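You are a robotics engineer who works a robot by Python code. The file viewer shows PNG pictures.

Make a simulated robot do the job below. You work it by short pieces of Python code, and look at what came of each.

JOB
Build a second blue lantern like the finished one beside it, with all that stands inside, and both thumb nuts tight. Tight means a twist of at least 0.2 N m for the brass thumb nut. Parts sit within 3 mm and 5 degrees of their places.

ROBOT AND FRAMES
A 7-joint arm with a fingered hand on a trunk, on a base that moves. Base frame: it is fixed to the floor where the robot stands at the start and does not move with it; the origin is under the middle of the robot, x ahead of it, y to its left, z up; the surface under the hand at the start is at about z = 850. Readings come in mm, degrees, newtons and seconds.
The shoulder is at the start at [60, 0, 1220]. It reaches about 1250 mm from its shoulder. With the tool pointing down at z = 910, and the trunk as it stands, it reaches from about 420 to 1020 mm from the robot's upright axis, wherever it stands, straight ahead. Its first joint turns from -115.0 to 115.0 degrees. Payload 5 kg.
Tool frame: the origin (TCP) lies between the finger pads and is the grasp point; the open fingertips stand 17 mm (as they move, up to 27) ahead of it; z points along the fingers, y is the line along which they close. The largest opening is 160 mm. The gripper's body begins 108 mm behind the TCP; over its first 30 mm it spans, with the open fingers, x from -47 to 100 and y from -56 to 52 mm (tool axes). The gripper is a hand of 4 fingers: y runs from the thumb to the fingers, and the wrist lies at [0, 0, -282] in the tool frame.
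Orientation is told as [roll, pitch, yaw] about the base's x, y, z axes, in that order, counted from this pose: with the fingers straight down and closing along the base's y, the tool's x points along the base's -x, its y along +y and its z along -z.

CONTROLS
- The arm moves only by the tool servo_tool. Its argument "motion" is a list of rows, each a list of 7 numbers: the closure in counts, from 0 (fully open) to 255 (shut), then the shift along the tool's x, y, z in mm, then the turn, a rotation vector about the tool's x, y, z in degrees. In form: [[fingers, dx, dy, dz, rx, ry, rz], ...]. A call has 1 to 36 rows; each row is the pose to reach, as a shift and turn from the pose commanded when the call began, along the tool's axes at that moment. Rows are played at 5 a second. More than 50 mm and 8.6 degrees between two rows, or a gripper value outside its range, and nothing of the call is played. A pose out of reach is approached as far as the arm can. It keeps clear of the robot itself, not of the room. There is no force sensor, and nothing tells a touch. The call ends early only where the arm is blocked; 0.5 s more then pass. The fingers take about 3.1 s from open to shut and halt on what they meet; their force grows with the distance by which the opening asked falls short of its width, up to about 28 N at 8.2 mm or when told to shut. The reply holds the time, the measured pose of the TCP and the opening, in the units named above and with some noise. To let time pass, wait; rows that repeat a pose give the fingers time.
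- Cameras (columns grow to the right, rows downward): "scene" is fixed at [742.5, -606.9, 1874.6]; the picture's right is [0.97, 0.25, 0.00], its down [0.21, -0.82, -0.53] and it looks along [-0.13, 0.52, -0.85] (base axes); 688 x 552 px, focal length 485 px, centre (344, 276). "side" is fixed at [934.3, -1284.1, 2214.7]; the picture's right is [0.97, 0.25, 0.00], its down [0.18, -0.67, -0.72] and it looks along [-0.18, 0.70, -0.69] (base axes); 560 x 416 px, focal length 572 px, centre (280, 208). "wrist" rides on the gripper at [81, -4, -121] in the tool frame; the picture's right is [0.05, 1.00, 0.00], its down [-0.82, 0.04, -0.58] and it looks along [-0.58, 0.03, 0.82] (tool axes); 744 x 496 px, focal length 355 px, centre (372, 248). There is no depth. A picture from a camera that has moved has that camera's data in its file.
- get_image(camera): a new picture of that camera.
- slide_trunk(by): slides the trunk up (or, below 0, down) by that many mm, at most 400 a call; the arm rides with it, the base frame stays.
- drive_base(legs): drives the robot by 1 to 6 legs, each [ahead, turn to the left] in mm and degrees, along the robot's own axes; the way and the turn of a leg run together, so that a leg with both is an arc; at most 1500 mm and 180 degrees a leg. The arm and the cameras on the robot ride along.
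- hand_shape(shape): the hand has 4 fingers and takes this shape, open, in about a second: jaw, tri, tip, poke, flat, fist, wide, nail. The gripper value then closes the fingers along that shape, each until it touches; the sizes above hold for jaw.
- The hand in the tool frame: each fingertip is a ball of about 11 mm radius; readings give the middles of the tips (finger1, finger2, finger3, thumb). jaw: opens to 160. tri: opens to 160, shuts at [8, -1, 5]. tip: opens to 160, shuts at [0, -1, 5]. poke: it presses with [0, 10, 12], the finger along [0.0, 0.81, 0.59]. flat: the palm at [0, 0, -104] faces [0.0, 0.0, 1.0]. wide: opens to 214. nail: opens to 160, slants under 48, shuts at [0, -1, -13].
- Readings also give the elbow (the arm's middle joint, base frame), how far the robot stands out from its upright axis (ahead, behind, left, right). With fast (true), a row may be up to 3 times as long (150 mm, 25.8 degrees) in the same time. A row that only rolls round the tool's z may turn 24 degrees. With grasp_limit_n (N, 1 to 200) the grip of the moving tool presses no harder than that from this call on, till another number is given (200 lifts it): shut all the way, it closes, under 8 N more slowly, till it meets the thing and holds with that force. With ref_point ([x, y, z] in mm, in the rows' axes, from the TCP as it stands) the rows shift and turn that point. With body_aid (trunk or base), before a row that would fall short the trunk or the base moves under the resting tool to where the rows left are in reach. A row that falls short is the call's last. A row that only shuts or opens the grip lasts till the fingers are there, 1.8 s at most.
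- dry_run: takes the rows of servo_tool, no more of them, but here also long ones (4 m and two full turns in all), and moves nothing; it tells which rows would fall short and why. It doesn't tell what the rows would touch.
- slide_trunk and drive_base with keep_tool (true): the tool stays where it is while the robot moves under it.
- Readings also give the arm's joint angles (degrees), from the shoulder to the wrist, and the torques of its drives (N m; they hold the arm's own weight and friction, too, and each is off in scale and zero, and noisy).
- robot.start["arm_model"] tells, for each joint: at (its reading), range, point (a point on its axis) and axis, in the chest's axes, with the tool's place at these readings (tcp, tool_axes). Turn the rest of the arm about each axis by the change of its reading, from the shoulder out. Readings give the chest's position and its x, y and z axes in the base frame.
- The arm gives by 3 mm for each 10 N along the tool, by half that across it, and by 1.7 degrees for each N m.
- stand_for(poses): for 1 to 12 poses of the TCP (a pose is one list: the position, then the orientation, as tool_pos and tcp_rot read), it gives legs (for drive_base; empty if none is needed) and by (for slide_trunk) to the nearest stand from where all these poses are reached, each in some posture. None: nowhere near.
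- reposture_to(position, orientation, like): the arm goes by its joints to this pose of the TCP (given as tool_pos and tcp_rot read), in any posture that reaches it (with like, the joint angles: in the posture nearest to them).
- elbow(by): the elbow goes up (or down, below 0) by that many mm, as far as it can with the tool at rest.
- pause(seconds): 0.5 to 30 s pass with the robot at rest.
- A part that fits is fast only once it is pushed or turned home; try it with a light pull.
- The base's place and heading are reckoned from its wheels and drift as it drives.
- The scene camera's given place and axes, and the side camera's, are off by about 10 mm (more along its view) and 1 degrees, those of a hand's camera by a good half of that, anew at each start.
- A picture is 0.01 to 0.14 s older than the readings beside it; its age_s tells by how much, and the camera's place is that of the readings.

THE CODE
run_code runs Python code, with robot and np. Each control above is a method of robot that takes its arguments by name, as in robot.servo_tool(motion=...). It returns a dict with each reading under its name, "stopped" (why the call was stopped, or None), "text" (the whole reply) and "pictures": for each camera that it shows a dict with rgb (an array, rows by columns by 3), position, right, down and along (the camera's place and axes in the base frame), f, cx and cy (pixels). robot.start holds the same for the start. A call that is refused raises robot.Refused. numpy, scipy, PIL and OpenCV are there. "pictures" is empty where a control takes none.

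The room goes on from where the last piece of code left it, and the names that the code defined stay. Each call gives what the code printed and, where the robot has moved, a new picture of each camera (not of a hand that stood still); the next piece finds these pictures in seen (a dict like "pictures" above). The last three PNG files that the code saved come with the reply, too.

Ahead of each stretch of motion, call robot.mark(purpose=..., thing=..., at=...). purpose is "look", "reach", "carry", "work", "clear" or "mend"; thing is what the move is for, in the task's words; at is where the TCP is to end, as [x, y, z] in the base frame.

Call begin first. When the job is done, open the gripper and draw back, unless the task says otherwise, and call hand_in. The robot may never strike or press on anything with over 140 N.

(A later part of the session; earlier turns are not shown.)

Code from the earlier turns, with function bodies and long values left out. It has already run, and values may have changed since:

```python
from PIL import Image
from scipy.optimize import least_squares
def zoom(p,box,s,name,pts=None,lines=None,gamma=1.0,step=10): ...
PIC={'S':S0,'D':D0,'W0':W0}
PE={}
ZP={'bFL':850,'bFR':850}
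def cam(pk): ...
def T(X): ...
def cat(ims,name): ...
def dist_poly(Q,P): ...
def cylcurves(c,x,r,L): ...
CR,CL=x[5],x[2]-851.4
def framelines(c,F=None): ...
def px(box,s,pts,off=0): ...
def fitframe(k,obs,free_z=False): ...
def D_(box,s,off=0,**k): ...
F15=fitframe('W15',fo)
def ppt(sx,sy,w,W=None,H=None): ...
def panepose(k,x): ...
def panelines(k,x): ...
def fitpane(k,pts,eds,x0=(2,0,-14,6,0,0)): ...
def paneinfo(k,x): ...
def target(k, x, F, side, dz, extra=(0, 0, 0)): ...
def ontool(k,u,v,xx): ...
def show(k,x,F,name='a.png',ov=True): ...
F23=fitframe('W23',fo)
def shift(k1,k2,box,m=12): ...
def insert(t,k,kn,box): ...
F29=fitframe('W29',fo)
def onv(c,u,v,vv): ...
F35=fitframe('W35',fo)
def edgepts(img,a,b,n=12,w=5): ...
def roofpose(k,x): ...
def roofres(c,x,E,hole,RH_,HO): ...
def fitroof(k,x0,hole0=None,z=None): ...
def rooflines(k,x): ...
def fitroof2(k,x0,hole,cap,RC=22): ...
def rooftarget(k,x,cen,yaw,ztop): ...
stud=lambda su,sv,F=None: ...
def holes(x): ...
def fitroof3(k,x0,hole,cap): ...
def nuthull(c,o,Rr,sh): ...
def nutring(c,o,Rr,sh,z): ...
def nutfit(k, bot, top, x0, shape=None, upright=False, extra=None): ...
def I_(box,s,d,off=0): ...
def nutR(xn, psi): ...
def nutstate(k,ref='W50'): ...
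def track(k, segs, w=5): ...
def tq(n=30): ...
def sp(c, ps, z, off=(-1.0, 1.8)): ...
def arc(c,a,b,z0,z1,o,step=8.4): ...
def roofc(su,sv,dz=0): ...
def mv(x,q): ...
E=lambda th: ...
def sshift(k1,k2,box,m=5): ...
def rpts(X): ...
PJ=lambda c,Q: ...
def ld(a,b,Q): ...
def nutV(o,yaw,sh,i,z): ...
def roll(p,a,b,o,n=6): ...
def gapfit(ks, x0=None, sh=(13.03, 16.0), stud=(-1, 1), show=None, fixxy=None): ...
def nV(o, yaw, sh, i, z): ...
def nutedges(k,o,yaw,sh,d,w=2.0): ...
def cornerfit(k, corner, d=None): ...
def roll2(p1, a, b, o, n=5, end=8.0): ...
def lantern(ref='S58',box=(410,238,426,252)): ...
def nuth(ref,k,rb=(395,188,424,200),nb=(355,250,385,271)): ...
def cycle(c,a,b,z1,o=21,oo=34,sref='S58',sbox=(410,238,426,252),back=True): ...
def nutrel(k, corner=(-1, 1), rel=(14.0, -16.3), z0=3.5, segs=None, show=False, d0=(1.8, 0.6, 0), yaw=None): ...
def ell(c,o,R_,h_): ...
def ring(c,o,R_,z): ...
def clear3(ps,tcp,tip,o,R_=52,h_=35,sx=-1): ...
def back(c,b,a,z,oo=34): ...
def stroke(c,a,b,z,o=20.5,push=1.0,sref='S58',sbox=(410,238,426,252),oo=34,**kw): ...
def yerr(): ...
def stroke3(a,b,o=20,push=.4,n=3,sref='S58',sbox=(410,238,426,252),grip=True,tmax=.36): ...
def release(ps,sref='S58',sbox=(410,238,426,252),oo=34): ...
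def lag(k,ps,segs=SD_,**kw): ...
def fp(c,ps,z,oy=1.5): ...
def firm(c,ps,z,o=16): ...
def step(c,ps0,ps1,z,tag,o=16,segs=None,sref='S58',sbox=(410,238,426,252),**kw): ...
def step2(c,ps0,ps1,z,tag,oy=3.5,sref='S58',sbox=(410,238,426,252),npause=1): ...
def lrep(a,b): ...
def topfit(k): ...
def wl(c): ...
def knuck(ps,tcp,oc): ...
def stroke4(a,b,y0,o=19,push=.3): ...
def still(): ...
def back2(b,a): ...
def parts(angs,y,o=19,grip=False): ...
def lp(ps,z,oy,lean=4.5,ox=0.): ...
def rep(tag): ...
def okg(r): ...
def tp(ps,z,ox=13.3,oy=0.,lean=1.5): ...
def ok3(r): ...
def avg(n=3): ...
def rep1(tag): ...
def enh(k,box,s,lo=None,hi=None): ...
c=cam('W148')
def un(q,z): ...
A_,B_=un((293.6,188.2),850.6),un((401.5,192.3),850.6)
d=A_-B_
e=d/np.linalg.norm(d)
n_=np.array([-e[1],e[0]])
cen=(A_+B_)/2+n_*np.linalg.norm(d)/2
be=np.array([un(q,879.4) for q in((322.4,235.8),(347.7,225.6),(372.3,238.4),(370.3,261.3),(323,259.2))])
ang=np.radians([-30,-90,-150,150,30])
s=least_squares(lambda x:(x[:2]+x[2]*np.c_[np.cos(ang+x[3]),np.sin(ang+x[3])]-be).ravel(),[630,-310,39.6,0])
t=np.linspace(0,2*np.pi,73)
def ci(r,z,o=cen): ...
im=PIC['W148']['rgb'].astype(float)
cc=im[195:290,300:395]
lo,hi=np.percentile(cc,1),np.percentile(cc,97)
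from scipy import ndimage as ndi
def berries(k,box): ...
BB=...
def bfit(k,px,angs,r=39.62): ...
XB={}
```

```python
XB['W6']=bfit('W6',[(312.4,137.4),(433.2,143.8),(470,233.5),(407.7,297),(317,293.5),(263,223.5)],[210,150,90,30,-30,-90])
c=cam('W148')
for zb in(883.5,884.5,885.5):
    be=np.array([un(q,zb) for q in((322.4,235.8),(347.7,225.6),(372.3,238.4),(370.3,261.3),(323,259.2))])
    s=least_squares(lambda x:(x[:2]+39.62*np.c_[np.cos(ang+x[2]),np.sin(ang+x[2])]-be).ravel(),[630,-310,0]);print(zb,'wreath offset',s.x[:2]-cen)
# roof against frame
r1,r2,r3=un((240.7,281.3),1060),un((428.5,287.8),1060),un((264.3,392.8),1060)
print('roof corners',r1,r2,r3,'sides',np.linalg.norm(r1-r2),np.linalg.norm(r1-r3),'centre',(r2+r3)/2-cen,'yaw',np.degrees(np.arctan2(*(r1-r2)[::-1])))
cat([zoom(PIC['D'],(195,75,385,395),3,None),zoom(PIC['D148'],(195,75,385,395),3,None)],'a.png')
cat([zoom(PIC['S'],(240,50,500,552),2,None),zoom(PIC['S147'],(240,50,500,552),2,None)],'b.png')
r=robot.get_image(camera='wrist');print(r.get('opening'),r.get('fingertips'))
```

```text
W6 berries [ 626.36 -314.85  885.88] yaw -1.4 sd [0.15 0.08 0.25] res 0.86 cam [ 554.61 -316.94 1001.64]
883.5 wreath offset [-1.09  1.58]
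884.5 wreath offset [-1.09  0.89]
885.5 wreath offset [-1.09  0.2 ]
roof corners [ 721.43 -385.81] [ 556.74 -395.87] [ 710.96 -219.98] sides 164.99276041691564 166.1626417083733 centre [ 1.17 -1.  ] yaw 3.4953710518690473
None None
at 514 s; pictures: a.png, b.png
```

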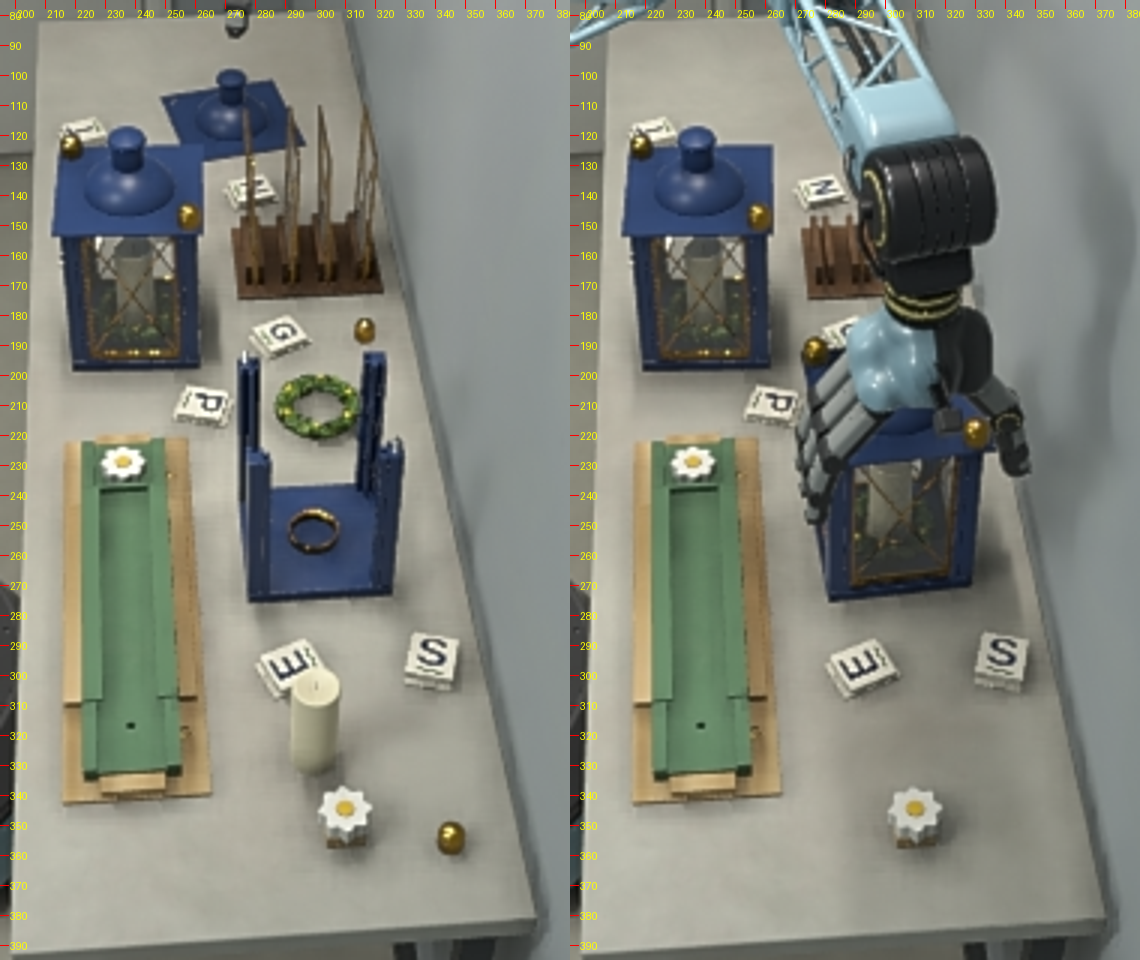

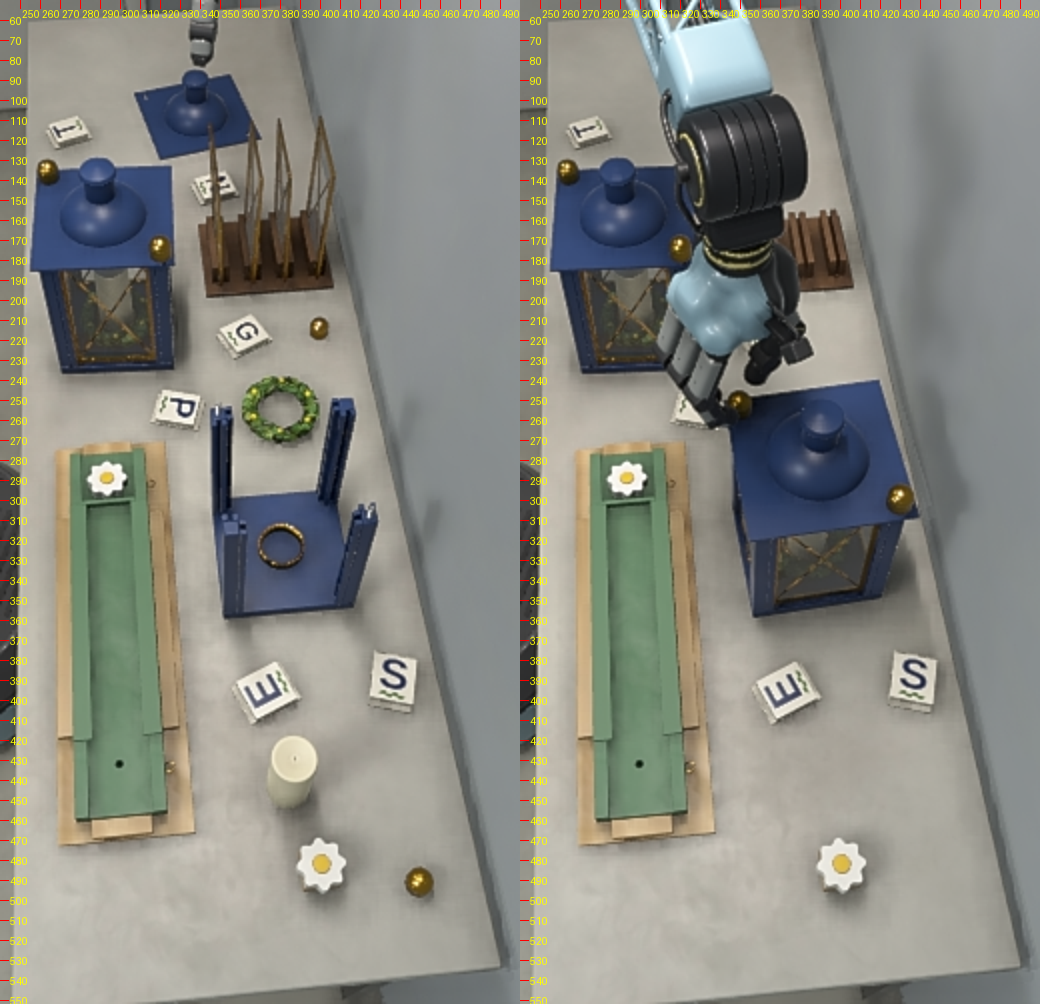

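Request:
hand_in()

```text
Handed in.
```

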